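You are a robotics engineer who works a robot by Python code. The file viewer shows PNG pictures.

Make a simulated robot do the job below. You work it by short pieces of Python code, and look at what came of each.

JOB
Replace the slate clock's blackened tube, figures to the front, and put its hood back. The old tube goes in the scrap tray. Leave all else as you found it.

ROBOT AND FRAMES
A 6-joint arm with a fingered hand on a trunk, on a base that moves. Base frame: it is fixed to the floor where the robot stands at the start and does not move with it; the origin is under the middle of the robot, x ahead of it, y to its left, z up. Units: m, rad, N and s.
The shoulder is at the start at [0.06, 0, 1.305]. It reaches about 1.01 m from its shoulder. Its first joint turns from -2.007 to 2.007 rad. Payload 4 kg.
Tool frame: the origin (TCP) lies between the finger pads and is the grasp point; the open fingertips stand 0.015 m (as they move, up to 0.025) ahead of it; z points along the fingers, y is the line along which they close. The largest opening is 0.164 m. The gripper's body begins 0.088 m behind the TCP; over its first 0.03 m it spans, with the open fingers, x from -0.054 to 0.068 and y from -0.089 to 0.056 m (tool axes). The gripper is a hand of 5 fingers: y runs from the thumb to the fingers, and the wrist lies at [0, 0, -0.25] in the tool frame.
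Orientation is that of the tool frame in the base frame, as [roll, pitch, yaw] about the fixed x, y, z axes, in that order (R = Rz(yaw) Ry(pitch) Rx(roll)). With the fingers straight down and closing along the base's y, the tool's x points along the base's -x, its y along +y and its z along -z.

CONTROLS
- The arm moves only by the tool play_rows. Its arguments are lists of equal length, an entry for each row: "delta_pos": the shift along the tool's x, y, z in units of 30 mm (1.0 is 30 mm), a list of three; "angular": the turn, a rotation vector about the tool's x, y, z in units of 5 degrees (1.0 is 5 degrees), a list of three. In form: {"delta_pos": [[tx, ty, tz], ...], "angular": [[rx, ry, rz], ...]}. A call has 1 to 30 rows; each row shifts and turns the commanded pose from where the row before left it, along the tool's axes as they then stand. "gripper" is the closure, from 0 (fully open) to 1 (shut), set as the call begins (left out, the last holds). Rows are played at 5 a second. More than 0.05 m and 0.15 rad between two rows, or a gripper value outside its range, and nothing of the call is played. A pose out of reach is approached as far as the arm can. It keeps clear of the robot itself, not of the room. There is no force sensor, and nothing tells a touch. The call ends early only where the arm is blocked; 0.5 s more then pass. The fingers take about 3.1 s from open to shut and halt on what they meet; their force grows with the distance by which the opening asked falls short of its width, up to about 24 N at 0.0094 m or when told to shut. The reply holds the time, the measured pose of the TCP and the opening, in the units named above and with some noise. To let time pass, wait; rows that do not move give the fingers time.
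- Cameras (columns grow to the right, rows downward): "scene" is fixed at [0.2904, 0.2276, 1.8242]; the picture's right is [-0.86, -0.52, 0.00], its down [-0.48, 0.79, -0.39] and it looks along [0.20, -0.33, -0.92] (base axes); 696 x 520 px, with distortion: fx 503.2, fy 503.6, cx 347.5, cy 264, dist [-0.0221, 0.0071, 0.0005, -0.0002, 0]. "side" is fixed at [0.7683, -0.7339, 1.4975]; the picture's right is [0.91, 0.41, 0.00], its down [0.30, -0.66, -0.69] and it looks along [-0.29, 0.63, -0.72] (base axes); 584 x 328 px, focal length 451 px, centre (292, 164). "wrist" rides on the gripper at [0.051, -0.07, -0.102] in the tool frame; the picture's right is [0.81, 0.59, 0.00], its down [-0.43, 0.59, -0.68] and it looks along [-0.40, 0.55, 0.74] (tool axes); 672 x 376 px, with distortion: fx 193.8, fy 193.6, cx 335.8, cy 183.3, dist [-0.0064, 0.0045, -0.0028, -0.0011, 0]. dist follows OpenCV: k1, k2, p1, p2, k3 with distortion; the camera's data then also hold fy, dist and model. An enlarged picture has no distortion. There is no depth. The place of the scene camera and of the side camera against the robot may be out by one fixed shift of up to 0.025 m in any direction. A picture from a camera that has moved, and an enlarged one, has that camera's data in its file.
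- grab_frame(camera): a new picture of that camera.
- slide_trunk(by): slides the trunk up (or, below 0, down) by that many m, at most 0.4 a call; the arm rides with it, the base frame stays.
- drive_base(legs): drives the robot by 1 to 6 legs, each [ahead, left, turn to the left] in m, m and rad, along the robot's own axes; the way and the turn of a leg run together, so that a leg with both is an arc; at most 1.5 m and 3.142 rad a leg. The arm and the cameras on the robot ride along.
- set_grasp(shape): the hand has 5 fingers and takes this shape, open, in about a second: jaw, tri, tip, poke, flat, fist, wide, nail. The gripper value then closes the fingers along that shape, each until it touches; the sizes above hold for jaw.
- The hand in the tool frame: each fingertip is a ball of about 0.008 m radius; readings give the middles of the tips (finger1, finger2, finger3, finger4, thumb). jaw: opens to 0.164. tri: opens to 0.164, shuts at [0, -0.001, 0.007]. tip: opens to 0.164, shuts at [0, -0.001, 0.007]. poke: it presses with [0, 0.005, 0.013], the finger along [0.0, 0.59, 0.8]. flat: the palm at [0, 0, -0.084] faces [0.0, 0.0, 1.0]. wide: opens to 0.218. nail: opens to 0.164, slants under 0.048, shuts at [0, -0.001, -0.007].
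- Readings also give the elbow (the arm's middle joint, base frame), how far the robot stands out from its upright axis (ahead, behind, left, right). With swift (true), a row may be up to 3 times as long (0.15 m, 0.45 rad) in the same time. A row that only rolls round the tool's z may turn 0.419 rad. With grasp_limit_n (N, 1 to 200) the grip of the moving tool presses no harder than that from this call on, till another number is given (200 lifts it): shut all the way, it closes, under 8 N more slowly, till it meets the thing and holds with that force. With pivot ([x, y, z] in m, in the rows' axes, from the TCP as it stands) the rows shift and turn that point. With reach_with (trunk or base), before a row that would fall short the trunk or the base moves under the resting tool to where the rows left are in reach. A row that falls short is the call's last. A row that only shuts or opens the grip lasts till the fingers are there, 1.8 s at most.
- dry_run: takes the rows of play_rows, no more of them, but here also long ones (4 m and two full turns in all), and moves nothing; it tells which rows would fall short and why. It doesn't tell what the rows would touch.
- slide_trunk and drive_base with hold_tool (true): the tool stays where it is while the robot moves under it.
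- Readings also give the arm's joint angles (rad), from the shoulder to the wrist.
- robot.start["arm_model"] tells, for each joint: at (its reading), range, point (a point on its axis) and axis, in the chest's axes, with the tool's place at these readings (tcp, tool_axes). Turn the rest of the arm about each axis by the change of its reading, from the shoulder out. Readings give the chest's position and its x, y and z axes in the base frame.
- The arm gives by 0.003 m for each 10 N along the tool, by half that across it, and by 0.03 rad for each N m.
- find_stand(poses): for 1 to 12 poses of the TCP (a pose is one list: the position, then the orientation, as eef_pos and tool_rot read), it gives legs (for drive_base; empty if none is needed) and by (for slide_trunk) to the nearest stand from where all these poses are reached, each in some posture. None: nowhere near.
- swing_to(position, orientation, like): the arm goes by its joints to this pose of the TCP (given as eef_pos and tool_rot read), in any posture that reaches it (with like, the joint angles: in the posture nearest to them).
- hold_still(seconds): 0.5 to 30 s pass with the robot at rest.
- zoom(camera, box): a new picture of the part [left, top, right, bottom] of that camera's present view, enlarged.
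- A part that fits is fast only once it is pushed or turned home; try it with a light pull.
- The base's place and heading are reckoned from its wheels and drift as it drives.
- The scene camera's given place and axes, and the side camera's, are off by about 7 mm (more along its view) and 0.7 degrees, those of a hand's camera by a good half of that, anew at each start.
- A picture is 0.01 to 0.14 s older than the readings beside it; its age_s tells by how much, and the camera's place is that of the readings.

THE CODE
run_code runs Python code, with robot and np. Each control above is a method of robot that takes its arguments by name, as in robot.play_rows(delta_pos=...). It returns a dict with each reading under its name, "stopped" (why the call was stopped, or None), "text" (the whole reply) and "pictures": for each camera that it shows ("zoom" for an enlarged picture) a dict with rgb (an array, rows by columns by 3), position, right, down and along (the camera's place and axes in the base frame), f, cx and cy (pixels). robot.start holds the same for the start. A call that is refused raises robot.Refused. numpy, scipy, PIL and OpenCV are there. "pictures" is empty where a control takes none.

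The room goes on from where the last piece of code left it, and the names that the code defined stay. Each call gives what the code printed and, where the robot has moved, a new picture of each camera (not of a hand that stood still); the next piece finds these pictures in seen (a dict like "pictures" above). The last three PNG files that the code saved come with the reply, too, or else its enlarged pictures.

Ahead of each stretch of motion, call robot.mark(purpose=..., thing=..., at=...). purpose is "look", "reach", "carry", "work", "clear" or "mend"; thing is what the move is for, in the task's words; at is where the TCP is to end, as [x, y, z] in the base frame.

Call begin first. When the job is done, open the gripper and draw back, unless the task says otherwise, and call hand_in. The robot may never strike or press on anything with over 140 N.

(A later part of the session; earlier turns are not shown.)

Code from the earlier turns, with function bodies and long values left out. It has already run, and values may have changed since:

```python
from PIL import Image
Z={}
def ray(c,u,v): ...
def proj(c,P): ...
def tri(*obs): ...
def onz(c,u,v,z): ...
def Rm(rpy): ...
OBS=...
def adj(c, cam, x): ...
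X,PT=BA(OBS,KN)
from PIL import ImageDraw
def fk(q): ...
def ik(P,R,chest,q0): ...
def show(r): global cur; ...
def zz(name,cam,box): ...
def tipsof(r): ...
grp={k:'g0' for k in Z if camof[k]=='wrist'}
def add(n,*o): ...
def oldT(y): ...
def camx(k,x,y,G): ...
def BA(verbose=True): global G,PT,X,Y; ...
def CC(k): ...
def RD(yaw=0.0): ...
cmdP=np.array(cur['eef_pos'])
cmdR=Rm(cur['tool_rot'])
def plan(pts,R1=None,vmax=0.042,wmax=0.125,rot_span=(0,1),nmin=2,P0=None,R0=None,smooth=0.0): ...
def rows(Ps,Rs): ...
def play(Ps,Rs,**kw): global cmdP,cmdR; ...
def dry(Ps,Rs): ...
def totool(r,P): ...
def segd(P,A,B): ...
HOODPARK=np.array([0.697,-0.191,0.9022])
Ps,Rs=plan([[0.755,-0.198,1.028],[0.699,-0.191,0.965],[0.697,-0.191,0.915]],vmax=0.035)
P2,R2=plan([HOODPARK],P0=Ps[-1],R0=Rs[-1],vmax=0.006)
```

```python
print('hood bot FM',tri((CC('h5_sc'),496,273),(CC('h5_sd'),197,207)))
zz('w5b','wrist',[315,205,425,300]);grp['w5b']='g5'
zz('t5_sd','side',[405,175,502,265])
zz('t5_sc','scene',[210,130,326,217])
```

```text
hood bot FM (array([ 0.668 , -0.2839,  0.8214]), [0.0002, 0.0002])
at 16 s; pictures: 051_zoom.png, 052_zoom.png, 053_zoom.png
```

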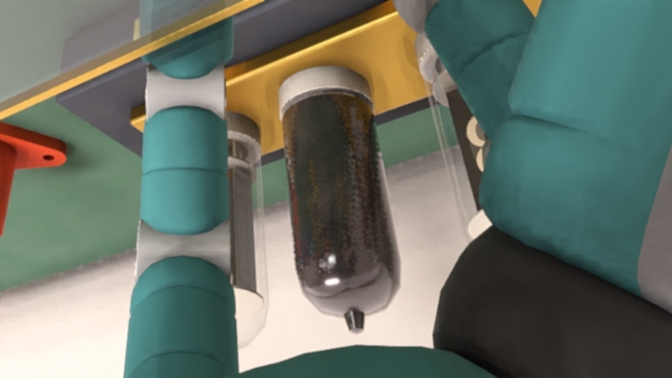

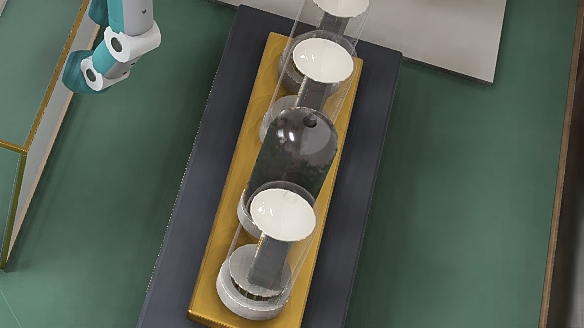

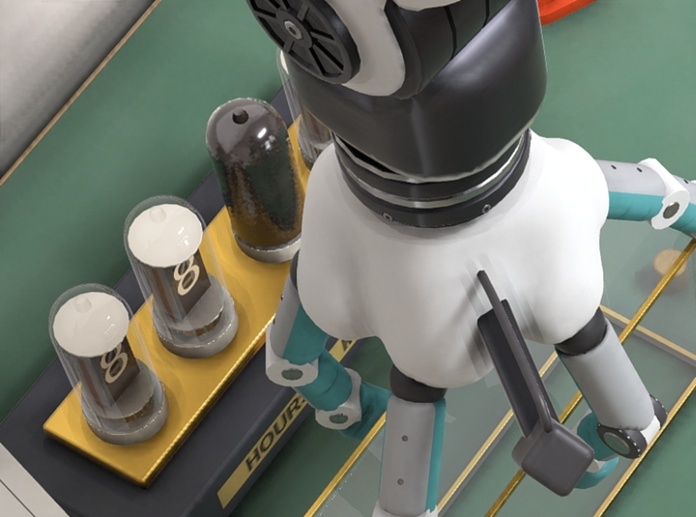

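```python
add('tip3',('t5_sc',238,113),('t5_sd',312,119),('w5b',357,331))
add('disc1',('t5_sc',91,324),('h5_sd',429,85));add('disc2',('t5_sc',166,235),('t5_sd',322,60));add('disc4',('t5_sd',282,215))
add('deckFM',('h4_sc',465,240),('h4_sd',277,251))
add('deckBH',('t5_sc',44,428),('t5_sd',364,60));add('deckFH',('t5_sc',144,484),('t5_sd',270,34))
add('blk',('w5a',180,1));OBS['blk'].pop()
add('redhole',('w5b',49,157),('h4_sc',494,150),('w2a',147,295));OBS['redhole'].pop()
add('brass',('w3a',18,70),('w4a',102,40))
add('disc1',('w4a',381,63),('w3a',434,127));add('disc2',('w4a',322,107),('w3a',334,187))
BA(False)
for n in ['tip3','disc1','disc2','disc4','deckFM','deckFH','deckBH','redhole','hFM','hBM','hFH','hBH','sdisc']: print(n,PT[n],[np.round(proj(CC(k),PT[n])[0]-[u,v],1).tolist() for k,u,v in OBS[n]])
def circ(C,r,n=48):
    a=np.linspace(0,2*np.pi,n+1);return np.array(C)+r*np.stack([np.cos(a),np.sin(a),0*a],1)
def overlay(k,curves,name,sc=1.5):
    im=Image.fromarray(Z[k]['rgb']);im=im.resize((int(im.width*sc),int(im.height*sc)),Image.LANCZOS);d=ImageDraw.Draw(im);c=CC(k)
    for cv in curves: d.line([tuple((p+0.5)*sc) for p in proj(c,cv)],fill=(255,0,255),width=1)
    im.save(name+'.png')
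T=PT['tip3']
cv=[circ([T[0],T[1],z],rr) for z,rr in[(0.8565,0.015),(0.8635,0.015),(0.885,0.0145),(0.915,0.0145)]]
for k in['w5b','t5_sd','t5_sc']: overlay(k,cv,'o_'+k)
```

```text
tip3 [ 0.8298 -0.2322  0.9292] [[0.1, -0.5], [-0.1, -0.2], [0.2, -0.2]]
disc1 [ 0.8294 -0.1382  0.9151] [[2.0, 0.1], [0.6, -0.3], [-0.0, 0.9], [0.1, 0.8], [1.2, -1.0], [-0.3, 0.3], [0.1, -0.2]]
disc2 [ 0.8293 -0.1826  0.9151] [[1.9, 1.8], [0.3, 0.2], [0.2, -0.8], [-0.1, -0.4], [0.7, -0.2], [-0.4, 0.2], [0.0, 0.4]]
disc4 [ 0.829  -0.2767  0.9154] [[0.1, 0.3], [0.3, 0.7], [-0.6, -0.1], [0.4, -0.4]]
deckFM [ 0.8057 -0.2977  0.8565] [[0.0, 0.0], [0.0, -0.0]]
deckFH [ 0.8067 -0.1168  0.8543] [[-0.0, -0.0], [-0.0, 0.0]]
deckBH [ 0.8528 -0.1164  0.8552] [[-0.7, -0.2], [-1.2, 0.2]]
redhole [ 0.8482 -0.3845  0.8204] [[0.1, 0.0], [0.2, -0.0]]
hFM [ 0.8024 -0.3025  0.9405] [[-0.2, -0.7], [0.5, 0.1], [0.3, -0.1], [-0.2, -0.7]]
hBM [ 0.8561 -0.3023  0.9406] [[-0.9, 0.2], [-1.3, 0.6], [-0.4, 0.7], [-0.2, -0.3]]
hFH [ 0.8032 -0.113   0.9416] [[0.3, 0.3], [-0.1, -0.1], [-0.6, 0.1], [0.1, 0.1]]
hBH [ 0.8572 -0.1132  0.9408] [[0.3, -0.2], [-0.2, 0.5], [-0.8, -0.1], [0.5, -0.2]]
sdisc [0.5144 0.1263 0.8851] [[-0.0, -0.0], [0.0, -0.5], [-0.3, -1.1]]
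at 16 s; pictures: o_w5b.png, o_t5_sd.png, o_t5_sc.png
```

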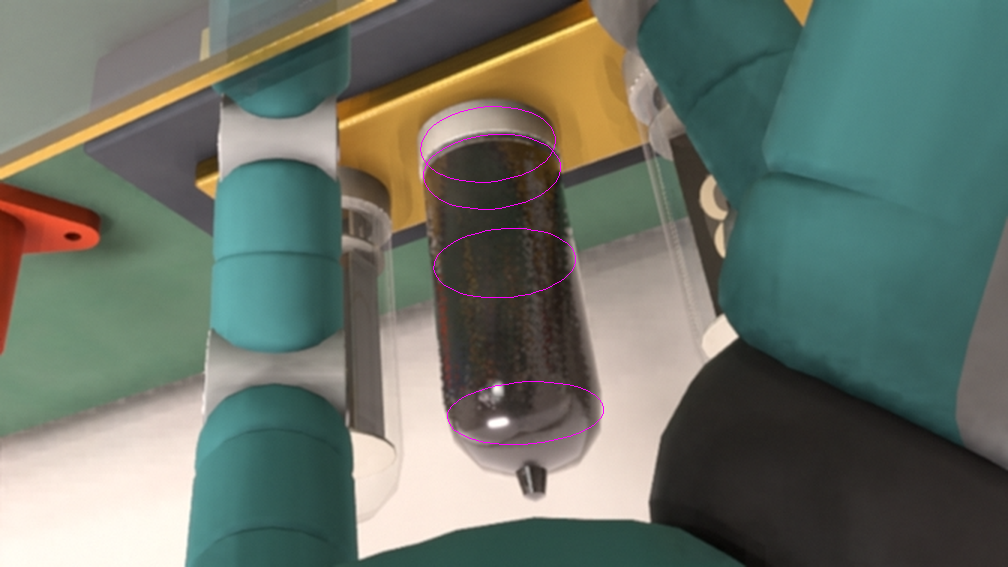

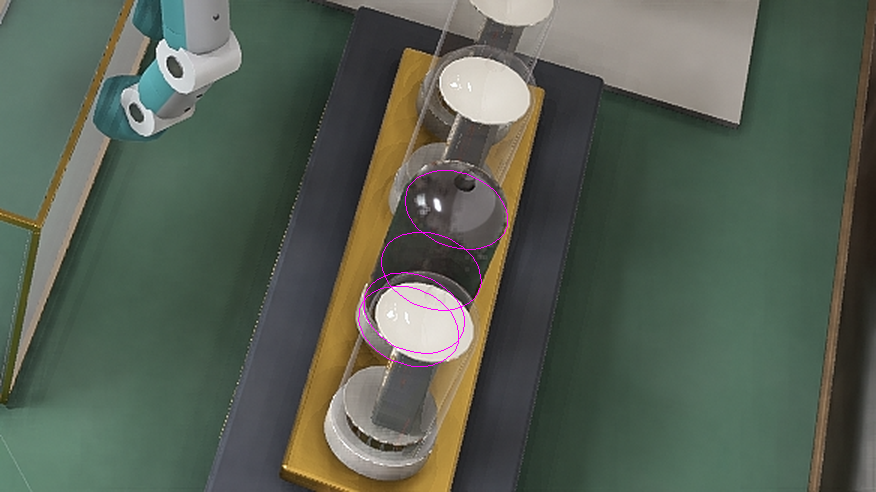

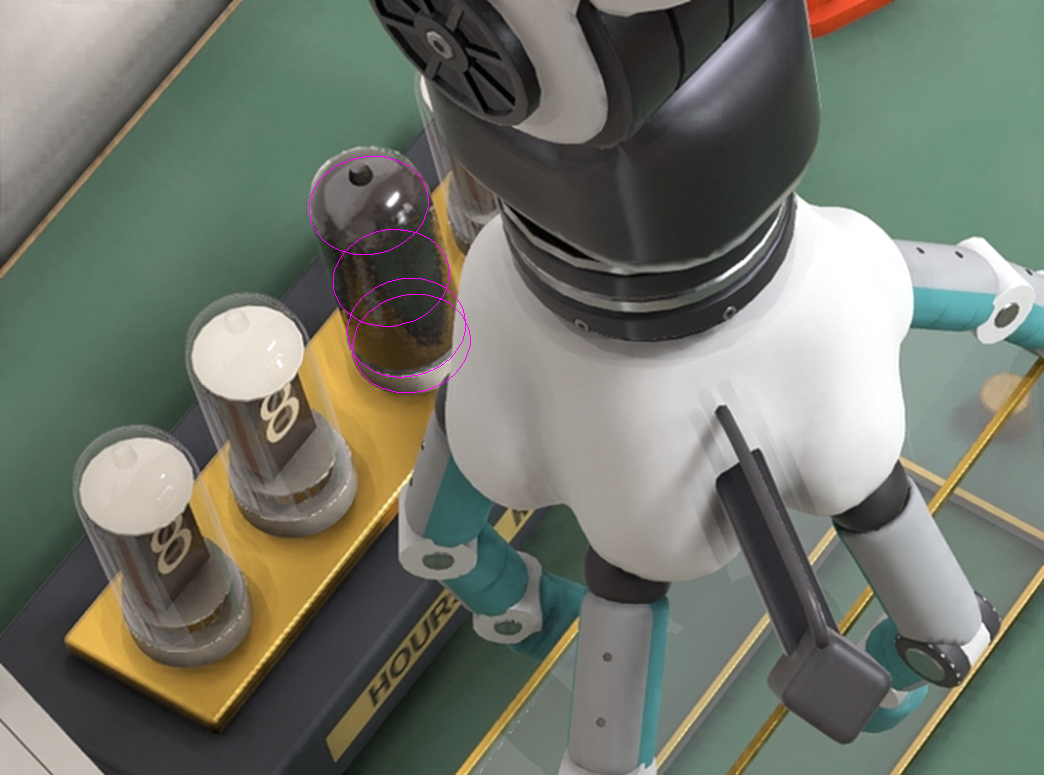

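```python
robot.mark(purpose='clear',thing="the clock's hood",at=[0.697,-0.191,0.95])
r=play([cmdP],[cmdR],gripper=0.52)
robot.mark(purpose='reach',thing='the blackened tube',at=[0.8295,-0.232,0.905])
Ps,Rs=plan([[0.698,-0.191,0.94],[0.735,-0.203,0.972],[0.80,-0.225,0.975],[0.8285,-0.2315,0.955]],vmax=0.035)
r=play(Ps,Rs)
S6=cur
zz('w6a','wrist',[230,30,470,220]);grp['w6a']='g6'
zz('h6_sd','side',[330,140,530,300])
zz('h6_sc','scene',[200,100,360,260])
```

```text
t 17.7 stopped None pos [0.6958, -0.1917, 0.9029] rot [3.139, 0.005, 1.563] gap 0.0792
 tips [[0.1119, -0.0359, -0.0102], [0.0277, 0.0388, 0.0075], [-0.0284, 0.0373, 0.0079], [-0.1106, -0.0368, -0.0097], [0.0, -0.0477, 0.006]]
 q [0.119, 0.871, 0.0, 1.829, -0.009, 0.435, -0.101] base [0.1366, -0.1285, -0.002] chest [0.1371, -0.1313, 1.304]
 cmd [ 0.697  -0.191   0.9022] meas-cmd [-0.0012 -0.0007  0.0007] rot err [-0.005  -0.0026 -0.0018]
t 19.7 stopped None pos [0.8303, -0.2325, 0.9543] rot [-3.141, 0.003, 1.563] gap 0.0792
 tips [[0.1119, -0.0359, -0.0102], [0.0279, 0.0383, 0.0068], [-0.0284, 0.0373, 0.0079], [-0.112, -0.0359, -0.0097], [0.0, -0.0477, 0.006]]
 q [0.159, 1.016, 0.0, 1.318, -0.005, 0.805, -0.147] base [0.1366, -0.1285, -0.002] chest [0.1377, -0.1315, 1.304]
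 cmd [ 0.8285 -0.2315  0.955 ] meas-cmd [ 0.0018 -0.001  -0.0007] rot err [-0.003   0.0006 -0.0018]
at 20 s; pictures: scene, wrist, side, 056_zoom.png, 057_zoom.png, 058_zoom.png
```

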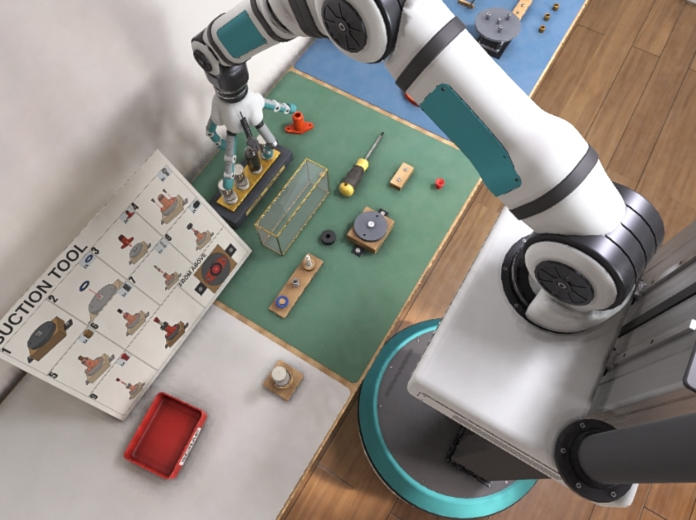

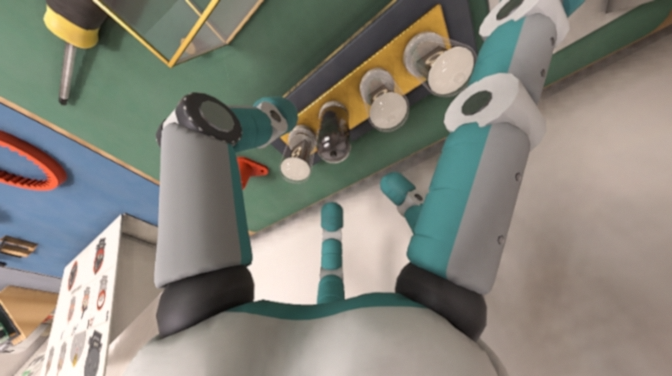

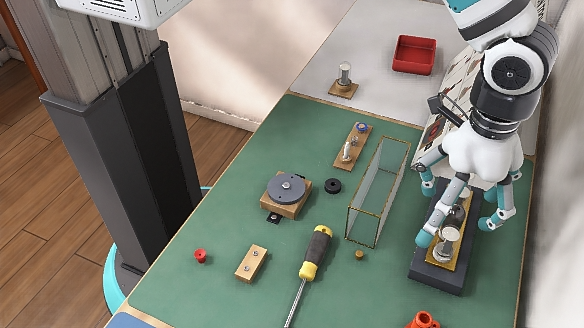

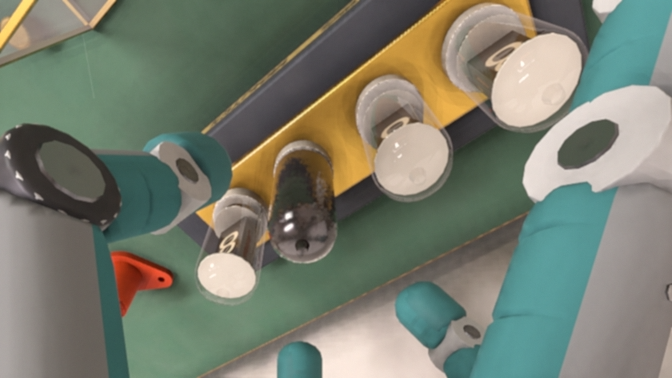

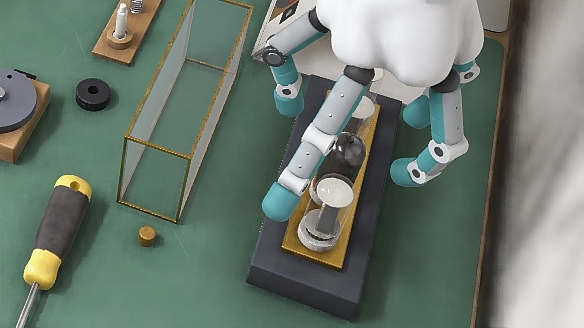

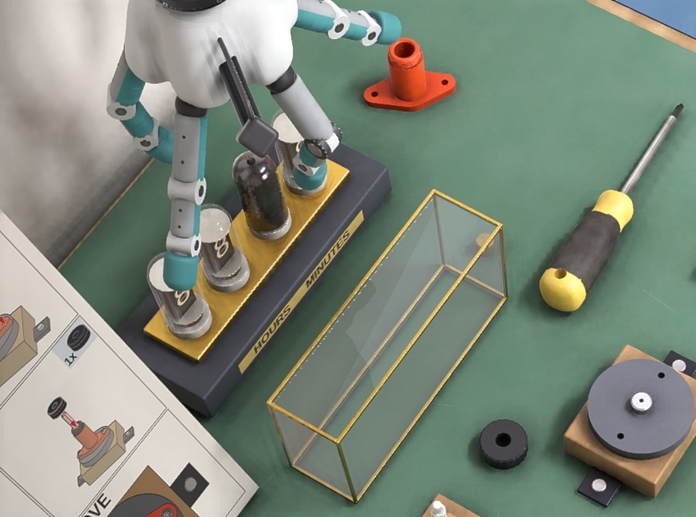

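```python
print({n:proj(CC('w6a'),PT[n])[0] for n in['tip3','disc1','disc2','disc4','redhole']})
add('tip3',('w6a',302.5,246));add('disc1',('w6a',536,80));add('disc2',('w6a',412,160));add('disc4',('w6a',227,276));add('redhole',('w6a',161,280))
BA(False)
for n in ['tip3','disc1','disc2','disc4','redhole','hFM','hBM','hFH','hBH','sdisc']: print(n,PT[n],[np.round(proj(CC(k),PT[n])[0]-[u,v],1).tolist() for k,u,v in OBS[n]])
print(X,Y,G)
```

```text
{'tip3': array([299.0387, 247.1088]), 'disc1': array([532.1907,  78.1955]), 'disc2': array([406.2946, 158.2569]), 'disc4': array([222.3485, 275.4988]), 'redhole': array([160.8121, 277.6937])}
tip3 [ 0.8296 -0.2322  0.9293] [[0.5, -0.2], [-0.5, -0.3], [0.4, -0.5], [0.2, 1.6]]
disc1 [ 0.8294 -0.1383  0.9151] [[2.0, 0.0], [0.6, -0.1], [-0.1, 1.1], [0.2, 0.8], [1.2, -0.8], [-0.2, 0.4], [0.0, -0.1], [0.2, -0.2]]
disc2 [ 0.8293 -0.1827  0.9154] [[1.7, 1.6], [0.4, 0.1], [0.4, -0.6], [-0.4, -0.6], [0.9, -0.3], [-0.2, 0.2], [0.3, 0.4], [-1.5, -0.5]]
disc4 [ 0.8291 -0.2766  0.9154] [[-0.2, 0.6], [0.4, 0.7], [-0.3, -0.3], [0.6, -0.3], [-0.9, 0.1]]
redhole [ 0.8485 -0.3852  0.8203] [[-0.1, 0.3], [0.4, -0.4], [1.5, -1.2]]
hFM [ 0.8024 -0.3026  0.9407] [[-0.2, -0.7], [0.5, 0.1], [0.3, -0.1], [-0.2, -0.7]]
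hBM [ 0.8561 -0.3023  0.9408] [[-0.9, 0.2], [-1.3, 0.6], [-0.4, 0.8], [-0.2, -0.3]]
hFH [ 0.8031 -0.1131  0.9417] [[0.3, 0.2], [-0.1, -0.1], [-0.6, 0.0], [0.2, 0.1]]
hBH [ 0.8571 -0.1132  0.9409] [[0.2, -0.3], [-0.2, 0.5], [-0.9, -0.1], [0.5, -0.2]]
sdisc [0.5144 0.1261 0.8851] [[-0.0, -0.0], [0.0, -0.5], [-0.3, -1.2]]
[ 0.0004 -0.0017 -0.0032 -0.0078 -0.0162  0.0018  0.0006  0.0006  0.0016 -0.0034  0.0112 -0.0006  0.0017 -0.0014  0.0004 -0.0063  0.0049 -0.0021
  0.0065 -0.0065 -0.0085] [ 0.0039 -0.0036  0.0018] {'g0': array([-0.0001,  0.0002,  0.    ,  0.0013,  0.0002,  0.0001]), 'g1': array([ 0.    , -0.0001,  0.0001, -0.0002, -0.0006, -0.0001]), 'g2': array([ 0.    ,  0.0004, -0.0002,  0.0008, -0.0008,  0.0001]), 'g3': array([ 0.0002, -0.0003,  0.0013, -0.0014,  0.0001,  0.0002]), 'g4': array([ 0.0001, -0.0002, -0.0001,  0.0002, -0.0003, -0.0007]), 'g5': array([ 0.0001,  0.0009, -0.0005,  0.0001,  0.0006,  0.0011]), 'g6': array([-0.0008, -0.0008, -0.0001,  0.0003,  0.0008,  0.    ])}
at 20 s; pictures: none, as the robot has not moved
```

```python
SOCK=np.array([0.8295,-0.2322])
robot.mark(purpose='reach',thing='the blackened tube',at=[0.8295,-0.2322,0.905])
Ps,Rs=plan([[0.8290,-0.2313,0.905]],RD(-0.004),vmax=0.015)
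r=play(Ps,Rs,gripper=0.70)
r=play([cmdP],[cmdR],gripper=1.0,grasp_limit_n=16)
S7=cur;OLDGRASP=cmdP.copy();OLDR=cmdR.copy()
zz('w7a','wrist',[230,60,470,250]);grp['w7a']='g7'
zz('h7_sd','side',[400,165,510,275])
zz('h7_sc','scene',[200,110,316,210])
```

```text
t 21.2 stopped None pos [0.8304, -0.2316, 0.9045] rot [3.138, 0.005, 1.565] gap 0.05
 tips [[0.1128, -0.0372, -0.0107], [0.0194, 0.0254, 0.0068], [-0.0185, 0.0265, 0.0067], [-0.112, -0.0359, -0.0097], [0.0001, -0.0333, 0.0055]]
 q [0.159, 1.117, 0.0, 1.272, -0.005, 0.749, -0.145] base [0.1366, -0.1285, -0.002] chest [0.1377, -0.1315, 1.304]
 cmd [ 0.829  -0.2313  0.905 ] meas-cmd [ 0.0014 -0.0003 -0.0005] rot err [-0.005  -0.0036 -0.0018]
t 23.7 stopped None pos [0.8296, -0.233, 0.9049] rot [3.138, 0.005, 1.565] gap 0.0265
 tips [[0.0931, -0.0301, 0.0044], [0.0118, 0.0172, 0.0057], [-0.0125, 0.0161, 0.0066], [-0.0997, -0.033, 0.0002], [0.0, -0.0203, 0.0055]]
 q [0.157, 1.115, 0.0, 1.274, -0.005, 0.745, -0.145] base [0.1366, -0.1285, -0.002] chest [0.1389, -0.1319, 1.305]
 cmd [ 0.829  -0.2313  0.905 ] meas-cmd [ 0.0006 -0.0017 -0.0001] rot err [-0.005  -0.0036 -0.0018]
at 24 s; pictures: scene, wrist, side, 062_zoom.png, 063_zoom.png, 064_zoom.png
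```

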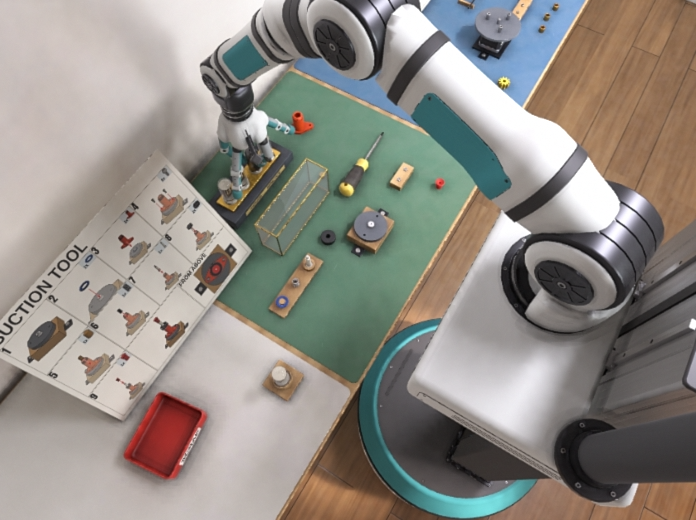

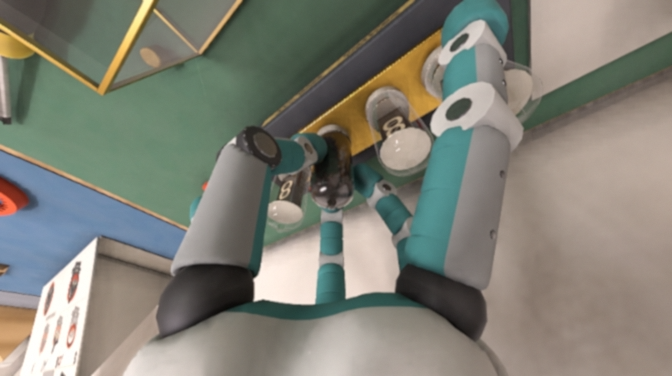

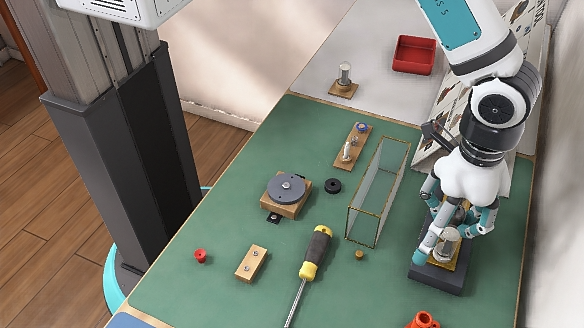

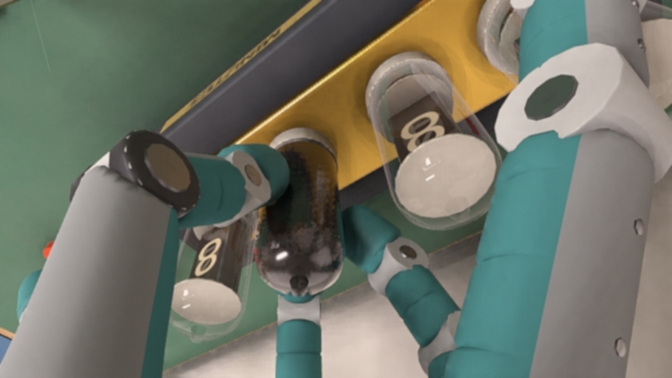

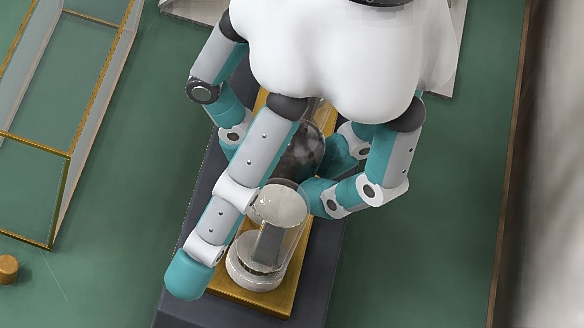

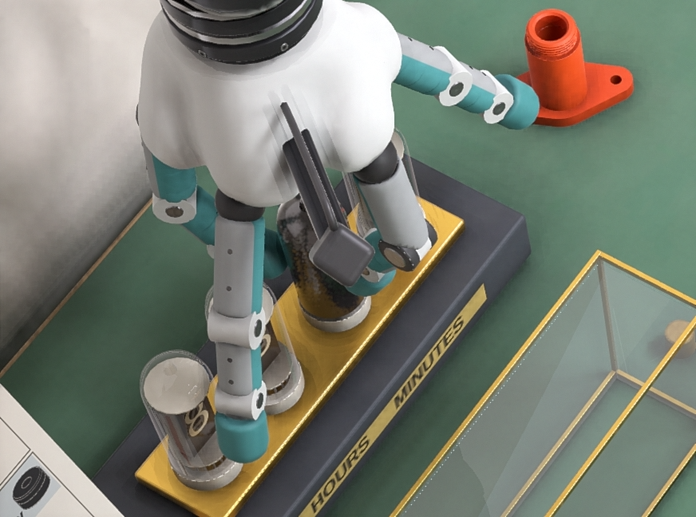

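```python
robot.mark(purpose='work',thing='the blackened tube',at=[0.8295,-0.2322,0.94])
Ps=[cmdP+[0,0,d] for d in (0.002,0.005,0.009,0.014,0.020,0.028,0.035)]
r=play(Ps,[cmdR]*len(Ps))
S8=cur
zz('w8a','wrist',[230,60,470,250]);grp['w8a']='g8'
zz('h8_sd','side',[400,165,510,275])
zz('h8_sc','scene',[200,110,316,210])
```

```text
t 25.6 stopped None pos [0.8297, -0.232, 0.9403] rot [3.138, 0.005, 1.565] gap 0.026
 tips [[0.0903, -0.0293, 0.0049], [0.0118, 0.0172, 0.0057], [-0.0125, 0.0161, 0.0066], [-0.0997, -0.033, 0.0002], [0.0, -0.0203, 0.0055]]
 q [0.159, 1.042, 0.0, 1.311, -0.005, 0.784, -0.147] base [0.1366, -0.1285, -0.002] chest [0.1384, -0.1317, 1.305]
 cmd [ 0.829  -0.2313  0.94  ] meas-cmd [ 0.0007 -0.0007  0.0003] rot err [-0.005  -0.0036 -0.0018]
at 26 s; pictures: scene, wrist, side, 067_zoom.png, 068_zoom.png, 069_zoom.png
```

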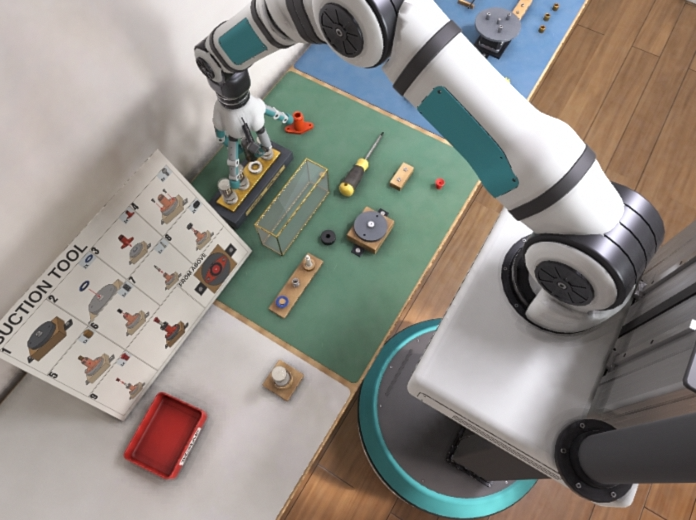

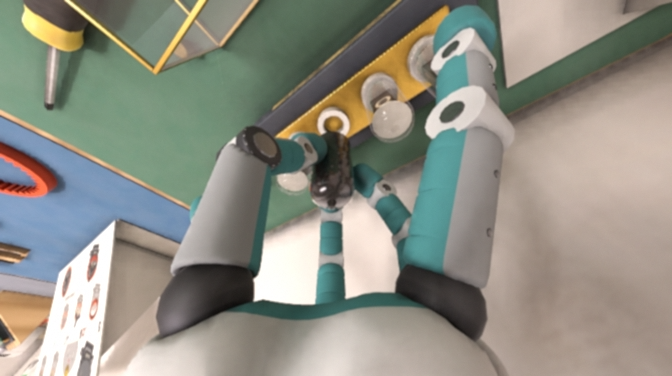

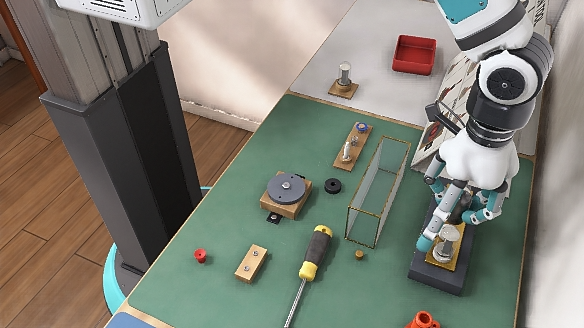

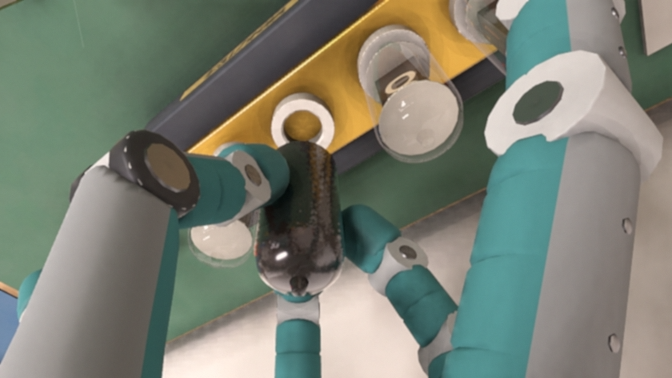

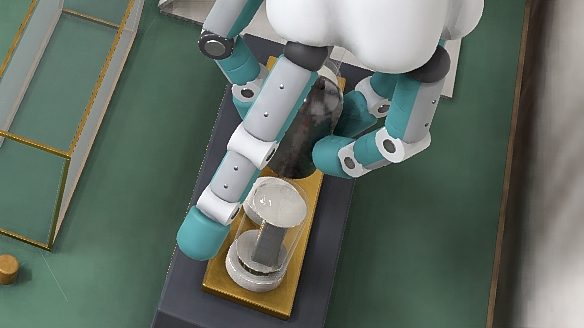

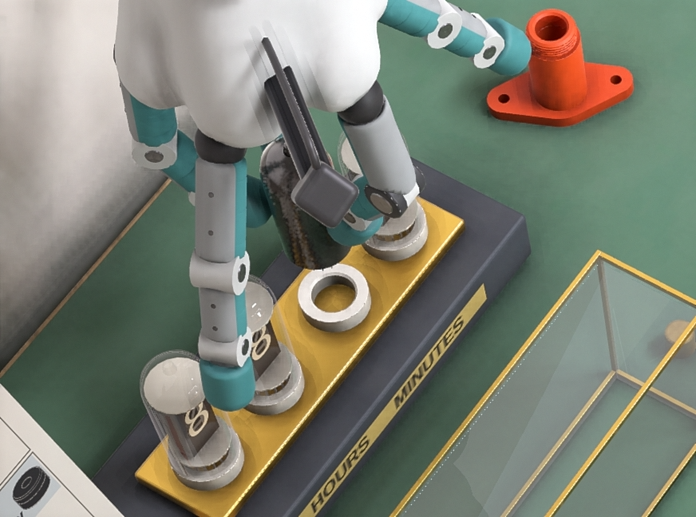

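```python
a,b=CC('tray_sc'),CC('tray_sd')
TC=[]
for n,p,q in [('back -y',(272,60),(374,211)),('front -y',(484,148),(193,183)),('front +y',(318,484),(221,70)),('back +y',(98,378),(391,92))]:
    P,e=tri((a,*p),(b,*q));TC.append(P);print(n,P,e)
TRAY=np.mean(TC,0);print(TRAY)
print('ring',tri((CC('h8_sc'),334,293.5),(CC('w8a'),302.5,123)),onz(CC('h8_sc'),334,293.5,0.8635),onz(CC('w8a'),302.5,123,0.8635))
robot.mark(purpose='carry',thing='the old tube',at=[float(TRAY[0]),float(TRAY[1]),0.87])
Ps,Rs=plan([[0.827,-0.231,0.985],[0.76,-0.205,1.015],[0.665,-0.06,1.015],[0.635,0.18,0.995],[TRAY[0]-0.003,TRAY[1]-0.012,0.96],[TRAY[0]-0.002,TRAY[1],0.915]],vmax=0.045)
dry(Ps,Rs)
r=play(Ps,Rs)
S9=cur
zz('w9a','wrist',[170,0,520,260]);grp['w9a']='g9'
zz('h9_sd','side',[370,0,470,90])
zz('c9_sc','scene',[200,125,316,212])
```

```text
back -y [0.6954 0.2696 0.8512] [0.0008, 0.0008]
front -y [0.6024 0.2525 0.8548] [0.0019, 0.0019]
front +y [0.5833 0.3779 0.8511] [0.0008, 0.0008]
back +y [0.6771 0.3927 0.8505] [0.0003, 0.0003]
[0.6395 0.3232 0.8519]
ring (array([ 0.8236, -0.2287,  0.8728]), [0.0007, 0.0007]) [ 0.8293 -0.2326  0.8635] [ 0.8266 -0.2319  0.8635]
19 every row is in reach
fingertips at the last pose, as now bent (base frame): [[0.61, 0.413, 0.908], [0.656, 0.335, 0.907], [0.655, 0.311, 0.907], [0.605, 0.223, 0.914], [0.619, 0.323, 0.907]]
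t 30.5 stopped None pos [0.6386, 0.3226, 0.9124] rot [3.138, 0.005, 1.565] gap 0.0265
 tips [[0.0903, -0.0293, 0.0049], [0.0134, 0.0166, 0.0063], [-0.0115, 0.0159, 0.0057], [-0.0997, -0.033, 0.0002], [0.0, -0.0203, 0.0055]]
 q [-0.798, 1.08, 0.0, 1.318, -0.007, 0.742, 0.812] base [0.1366, -0.1285, -0.002] chest [0.1387, -0.1283, 1.3031]
 cmd [0.6375 0.3232 0.915 ] meas-cmd [ 0.0011 -0.0006 -0.0026] rot err [-0.005  -0.0036 -0.0018]
at 30 s; pictures: scene, wrist, side, 073_zoom.png, 074_zoom.png, 075_zoom.png
```

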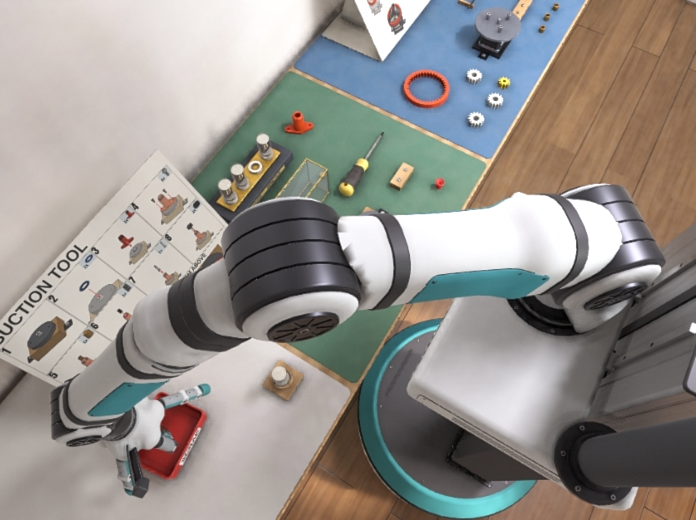

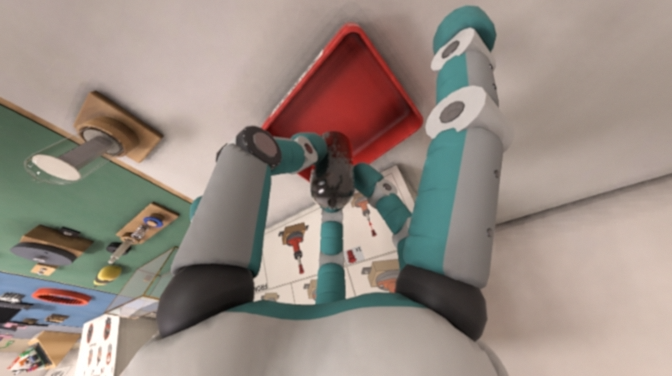

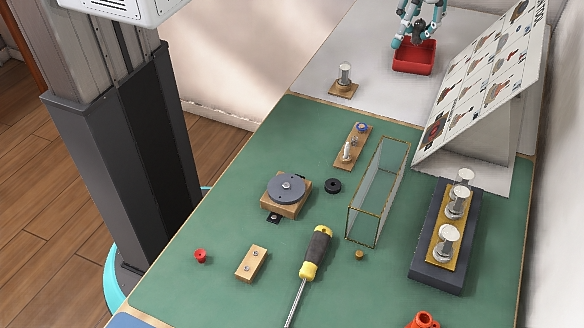

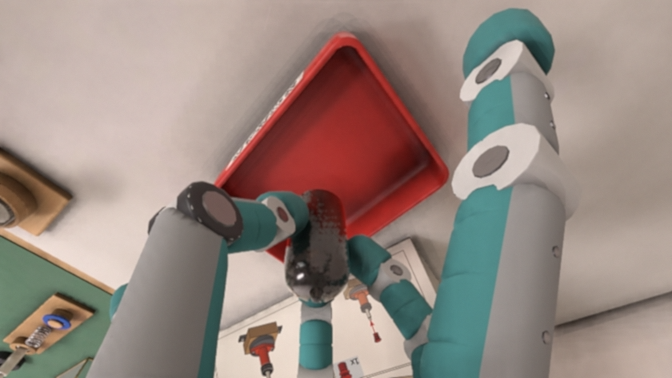

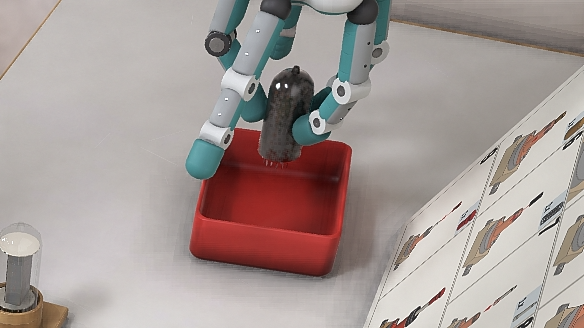

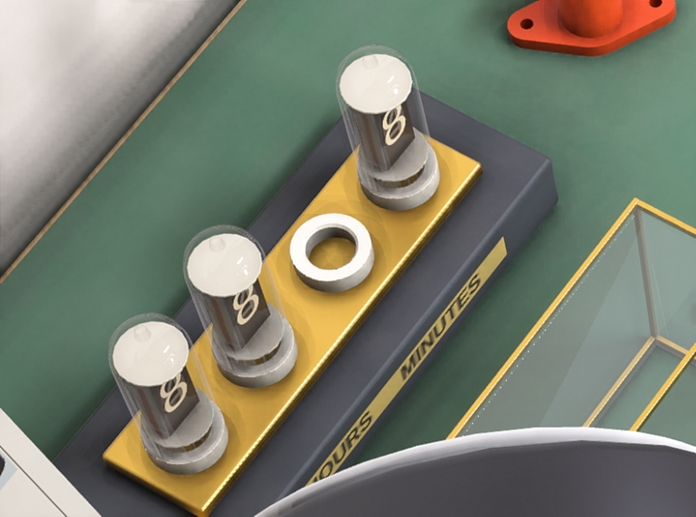

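```python
zz('w9b','wrist',[15,80,175,195]);grp['w9b']='g9'
zz('h9b_sd','side',[375,12,472,66])
zz('c9_sd','side',[395,170,515,280])
print('old tip in tool at grasp',totool(S7,PT['tip3']))
P=np.array(S9['eef_pos'])
cv=[circ([P[0],P[1],P[2]+dz],rr) for dz,rr in[(0.024,0.001),(0.010,0.0145),(-0.0415,0.0145),(-0.049,0.0085)]]
overlay('h9b_sd',cv,'o1',2)
Image.fromarray(Z['w9b']['rgb']).save('o2.png');Image.fromarray(Z['c9_sd']['rgb']).resize((1168,656),Image.LANCZOS).save('o3.png')
```

```text
old tip in tool at grasp [ 0.0006  0.0001 -0.0244]
at 30 s; pictures: o1.png, o2.png, o3.png
```

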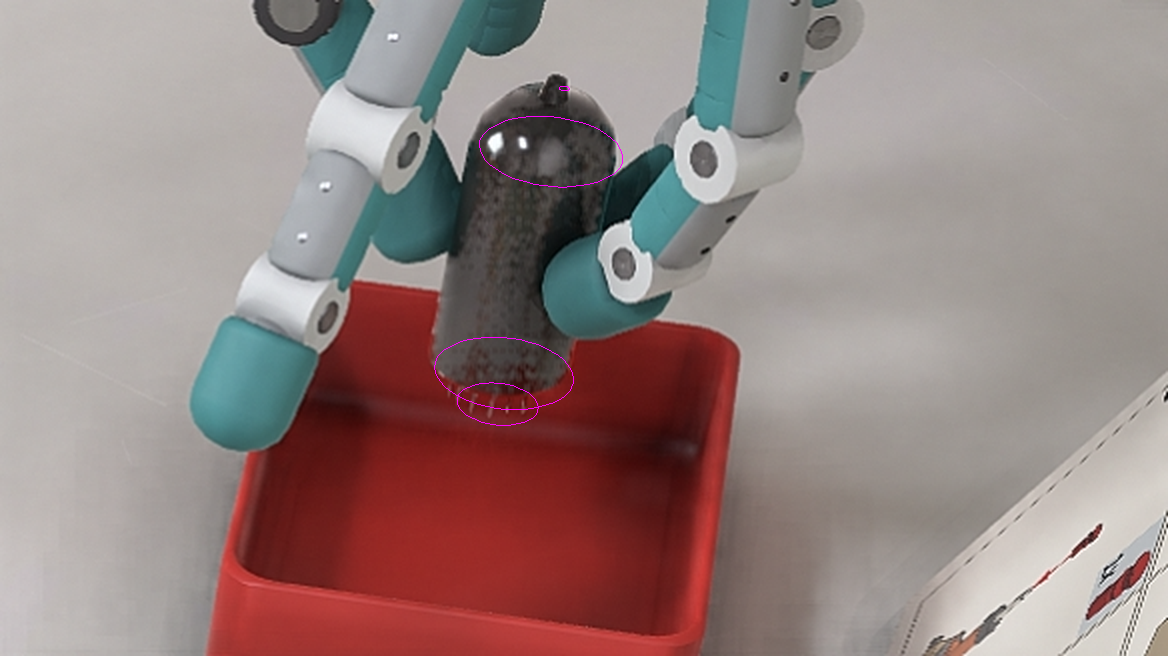

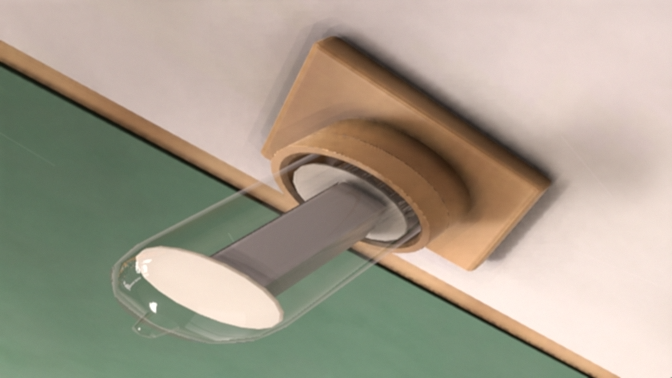

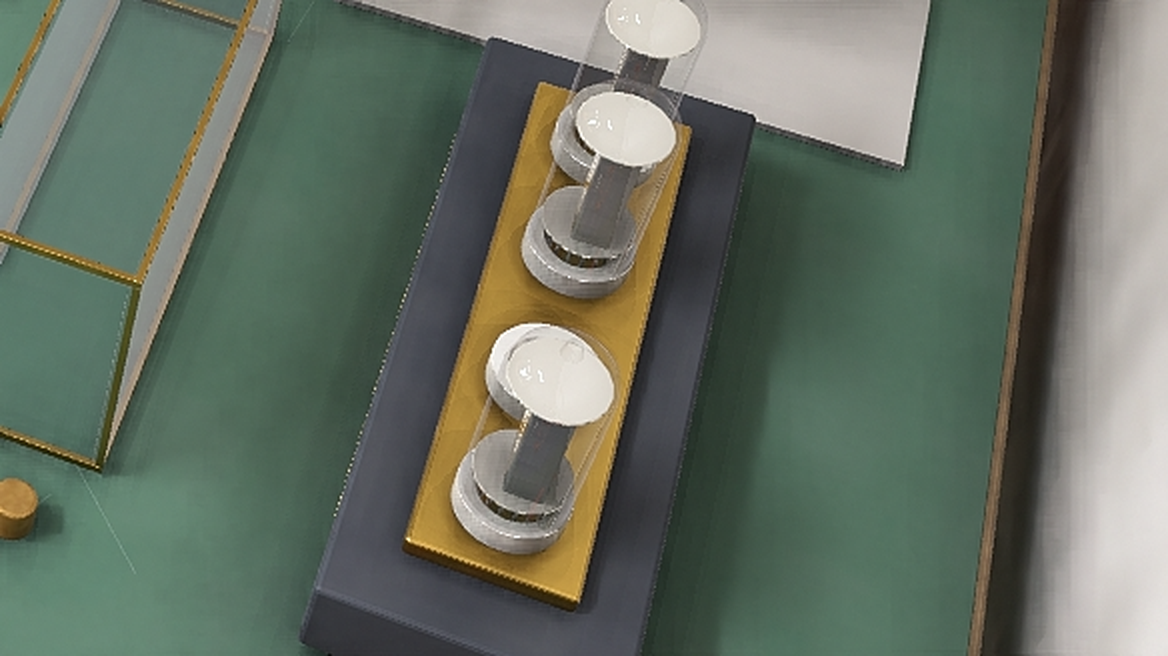

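```python
add('sdisc',('w9b',210,288),('spare_sd6',295.5,92))
add('stip',('spare_sc',295,205),('spare_sd6',300,57),('w9b',146,333))
add('c2',('w9b',471,268));add('c3',('spare_sc',173,307),('spare_sd',366,190),('w9b',549,182));add('c4',('spare_sc',365,432),('w9b',316,43),('w0b',527,163))
add('blue',('w9a',57,324))
add('ring',('h8_sc',334,293.5),('w8a',302.5,123),('c9_sc',331.5,248))
add('disc1',('c9_sc',150,353));add('disc2',('c9_sc',224,265),('w8a',416,118),('w7a',445,178));add('disc4',('c9_sc',375,84),('w7a',207,301))
add('tip3',('w7a',299,285))
BA(False)
for n in ['tip3','ring','disc1','disc2','disc4','sdisc','stip','c1','c2','c3','c4','blue']: print(n,PT[n],[np.round(proj(CC(k),PT[n])[0]-[u,v],1).tolist() for k,u,v in OBS[n]])
print(X,Y,G)
def onvert(c,u,v,xy):
    o,d=ray(c,u,v);t=((np.array(xy)-o[:2])@d[:2])/(d[:2]@d[:2]);return o+t*d
print('stand bottom',onvert(CC('spare_sd6'),329,289,PT['c2'][:2]))
print('tray floor corner',tri((CC('tray_sc'),148,374),(CC('tray_sd'),375,139),(CC('w9a'),424,168)),tri((CC('tray_sc'),305,80),(CC('tray_sd'),375,139)))
print('tray rim',tri((CC('tray_sc'),100,378),(CC('tray_sd'),391,92),(CC('w9a'),447,178)),tri((CC('tray_sc'),318,484),(CC('tray_sd'),221,70),(CC('w9a'),343,37)))
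print('tray bottom',tri((CC('tray_sc'),506,175),(CC('tray_sd'),187,236)))
print('mat corner',tri((CC('spare_sc'),388,0),(CC('w9b'),560,362)))
```

```text
tip3 [ 0.8298 -0.232   0.9285] [[0.7, 0.2], [-0.9, -0.2], [0.2, -0.5], [-0.3, 1.4], [1.0, 0.7]]
ring [ 0.8239 -0.2275  0.8728] [[-0.2, 0.0], [-0.3, -0.0], [-0.1, 0.0]]
disc1 [ 0.8297 -0.1379  0.9147] [[1.8, -0.2], [0.7, -0.4], [-0.1, 1.3], [-0.2, 0.4], [1.3, -1.1], [-0.4, 0.4], [-0.0, -0.1], [0.2, 0.0], [0.4, 1.0]]
disc2 [ 0.8297 -0.1823  0.9145] [[1.5, 1.8], [0.5, 0.2], [0.2, -0.5], [-0.7, -0.5], [1.1, -0.2], [-0.3, 0.2], [0.1, 0.3], [-1.8, -0.3], [0.8, -0.7], [0.9, 0.1], [0.1, -0.6]]
disc4 [ 0.8295 -0.276   0.9141] [[-0.7, 1.5], [0.5, 0.7], [0.4, -0.9], [0.8, -0.3], [-0.1, -0.6], [0.4, -0.9], [-0.9, 0.2]]
sdisc [0.5139 0.1269 0.8845] [[1.8, 0.6], [-1.0, -0.7], [-0.4, -1.2], [0.8, 1.0], [0.6, -0.9]]
stip [0.5143 0.1265 0.9002] [[-1.7, -1.0], [-0.3, 0.2], [-0.4, -1.3]]
c1 [0.4845 0.0978 0.8209] [[-0.0, -0.0], [0.0, 0.4], [0.7, 0.6]]
c2 [0.5431 0.0974 0.8219] [[0.4, 0.1], [-0.5, -0.3], [-0.8, 1.1], [0.6, 0.1]]
c3 [0.5441 0.1565 0.8195] [[0.2, 2.4], [1.5, 4.8], [-0.6, 2.4]]
c4 [0.4848 0.1565 0.8232] [[-0.4, -1.0], [-0.1, -0.8], [0.8, -0.1]]
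blue [ 0.6042 -0.0036  0.8367] [[-0.9, 0.1], [0.3, 0.4], [0.0, -0.5], [-1.5, 0.0]]
[ 0.0013 -0.0012 -0.0024 -0.0068 -0.0145  0.001  -0.0001  0.0002  0.0011 -0.0038  0.0113 -0.0018  0.003  -0.0017  0.0003 -0.0064  0.0028 -0.002
  0.0075 -0.0066 -0.0073] [ 0.0033 -0.0039  0.0023] {'g0': array([-0.0001,  0.0001,  0.    ,  0.0013,  0.0004,  0.0004]), 'g1': array([-0.    , -0.0002, -0.    , -0.0005, -0.0003,  0.0001]), 'g2': array([-0.    ,  0.0001, -0.0006,  0.0005, -0.0005,  0.0001]), 'g3': array([ 0.0001, -0.0006,  0.0009, -0.0017,  0.0001,  0.0001]), 'g4': array([ 0.0001, -0.0004, -0.0002, -0.0001, -0.0002, -0.0008]), 'g5': array([ 0.    ,  0.0005, -0.0012,  0.0002,  0.0009,  0.0008]), 'g6': array([-0.001 , -0.0012, -0.0005,  0.0007,  0.001 , -0.0003]), 'g7': array([ 0.0001,  0.0007,  0.0017, -0.0003, -0.0003,  0.0004]), 'g8': array([ 0.0004,  0.0009,  0.0003,  0.0005, -0.0004,  0.0002]), 'g9': array([-0.    , -0.0001,  0.0001, -0.0005, -0.0005, -0.0005])}
stand bottom [0.5435 0.0976 0.8174]
tray floor corner (array([0.6755, 0.3864, 0.8238]), [0.0037, 0.0009, 0.0034]) (array([0.6774, 0.2716, 0.8855]), [0.0102, 0.0102])
tray rim (array([0.6775, 0.3934, 0.85  ]), [0.001, 0.0004, 0.0006]) (array([0.5836, 0.379 , 0.8503]), [0.0009, 0.0009, 0.0005])
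tray bottom (array([0.6021, 0.2594, 0.816 ]), [0.0006, 0.0006])
mat corner (array([0.5664, 0.0568, 0.8074]), [0.0209, 0.0209])
at 30 s; pictures: none, as the robot has not moved
```

```python
del OBS['ring']
robot.mark(purpose='carry',thing='the old tube',at=[0.6385,0.3232,0.867])
Ps=[np.array([0.6378,0.3235,z]) for z in (0.908,0.895,0.882,0.874,0.870,0.8672)]
r=play(Ps,[cmdR]*len(Ps))
S10=cur
zz('w10a','wrist',[230,60,470,250]);grp['w10a']='g10'
zz('h10_sd','side',[370,20,467,80])
```

```text
t 32.0 stopped None pos [0.6382, 0.3236, 0.8679] rot [3.138, 0.005, 1.563] gap 0.0263
 tips [[0.0903, -0.0293, 0.0049], [0.0116, 0.0165, 0.0054], [-0.0115, 0.0159, 0.0057], [-0.0997, -0.033, 0.0002], [0.0, -0.0203, 0.0055]]
 q [-0.798, 1.183, 0.0, 1.255, -0.007, 0.703, 0.812] base [0.1366, -0.1285, -0.002] chest [0.1383, -0.1286, 1.3033]
 cmd [0.6378 0.3235 0.8672] meas-cmd [0.0004 0.0001 0.0007] rot err [-0.005  -0.0036 -0.0038]
at 32 s; pictures: scene, wrist, side, 081_zoom.png, 082_zoom.png
```

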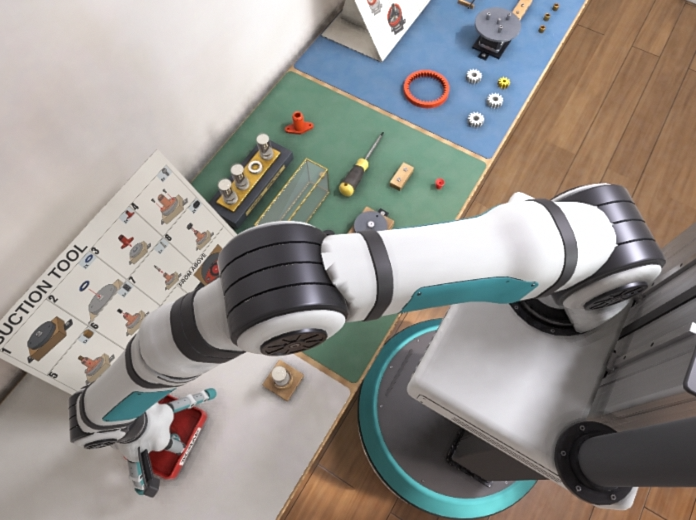

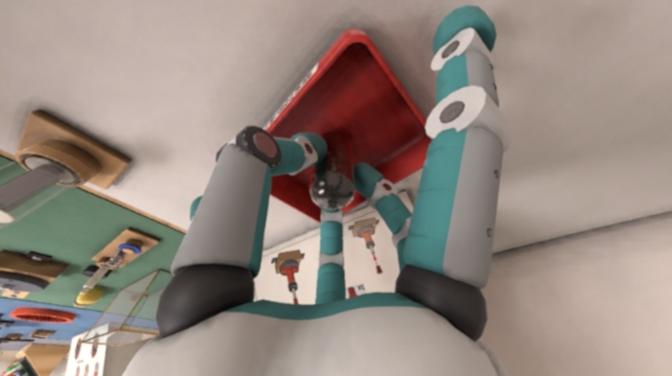

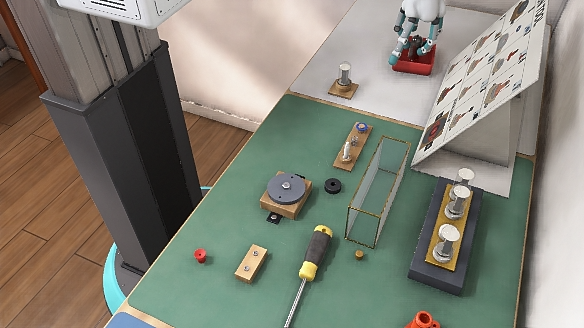

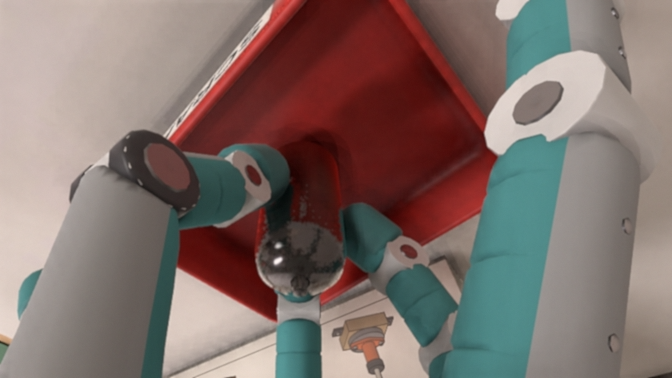

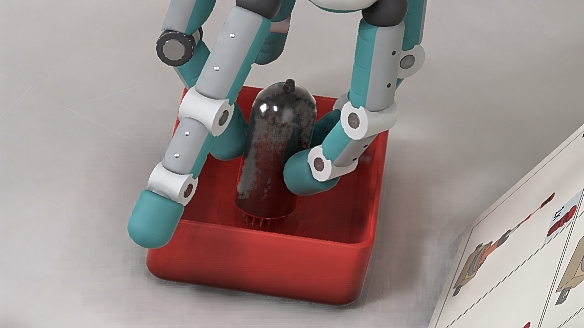

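```python
SP=PT['sdisc']
zl=onvert(CC('spare_sd6'),288,180,SP[:2]);print('lower disc',zl)
z=zl[2]
A=onz(CC('spare_sd6'),272.5,187,z);B=onz(CC('spare_sd6'),297,192.5,z);print(A-SP,B-SP,np.degrees(np.arctan2(*(B-A)[1::-1])))
for k,box in[('spare_sd6',(230,50,350,250)),('spare_sc',(220,140,420,340)),('w0b',(440,130,540,250))]:
    im=Image.fromarray(Z[k]['rgb']).crop(box);im=im.resize((im.width*5,im.height*5),Image.BICUBIC);im.save('c_'+k+'.png')
```

```text
lower disc [0.5137 0.1268 0.8423]
[-0.0043 -0.007  -0.0422] [ 0.006  -0.0066 -0.0422] 2.4250830309920555
at 32 s; pictures: c_spare_sd6.png, c_spare_sc.png, c_w0b.png
```

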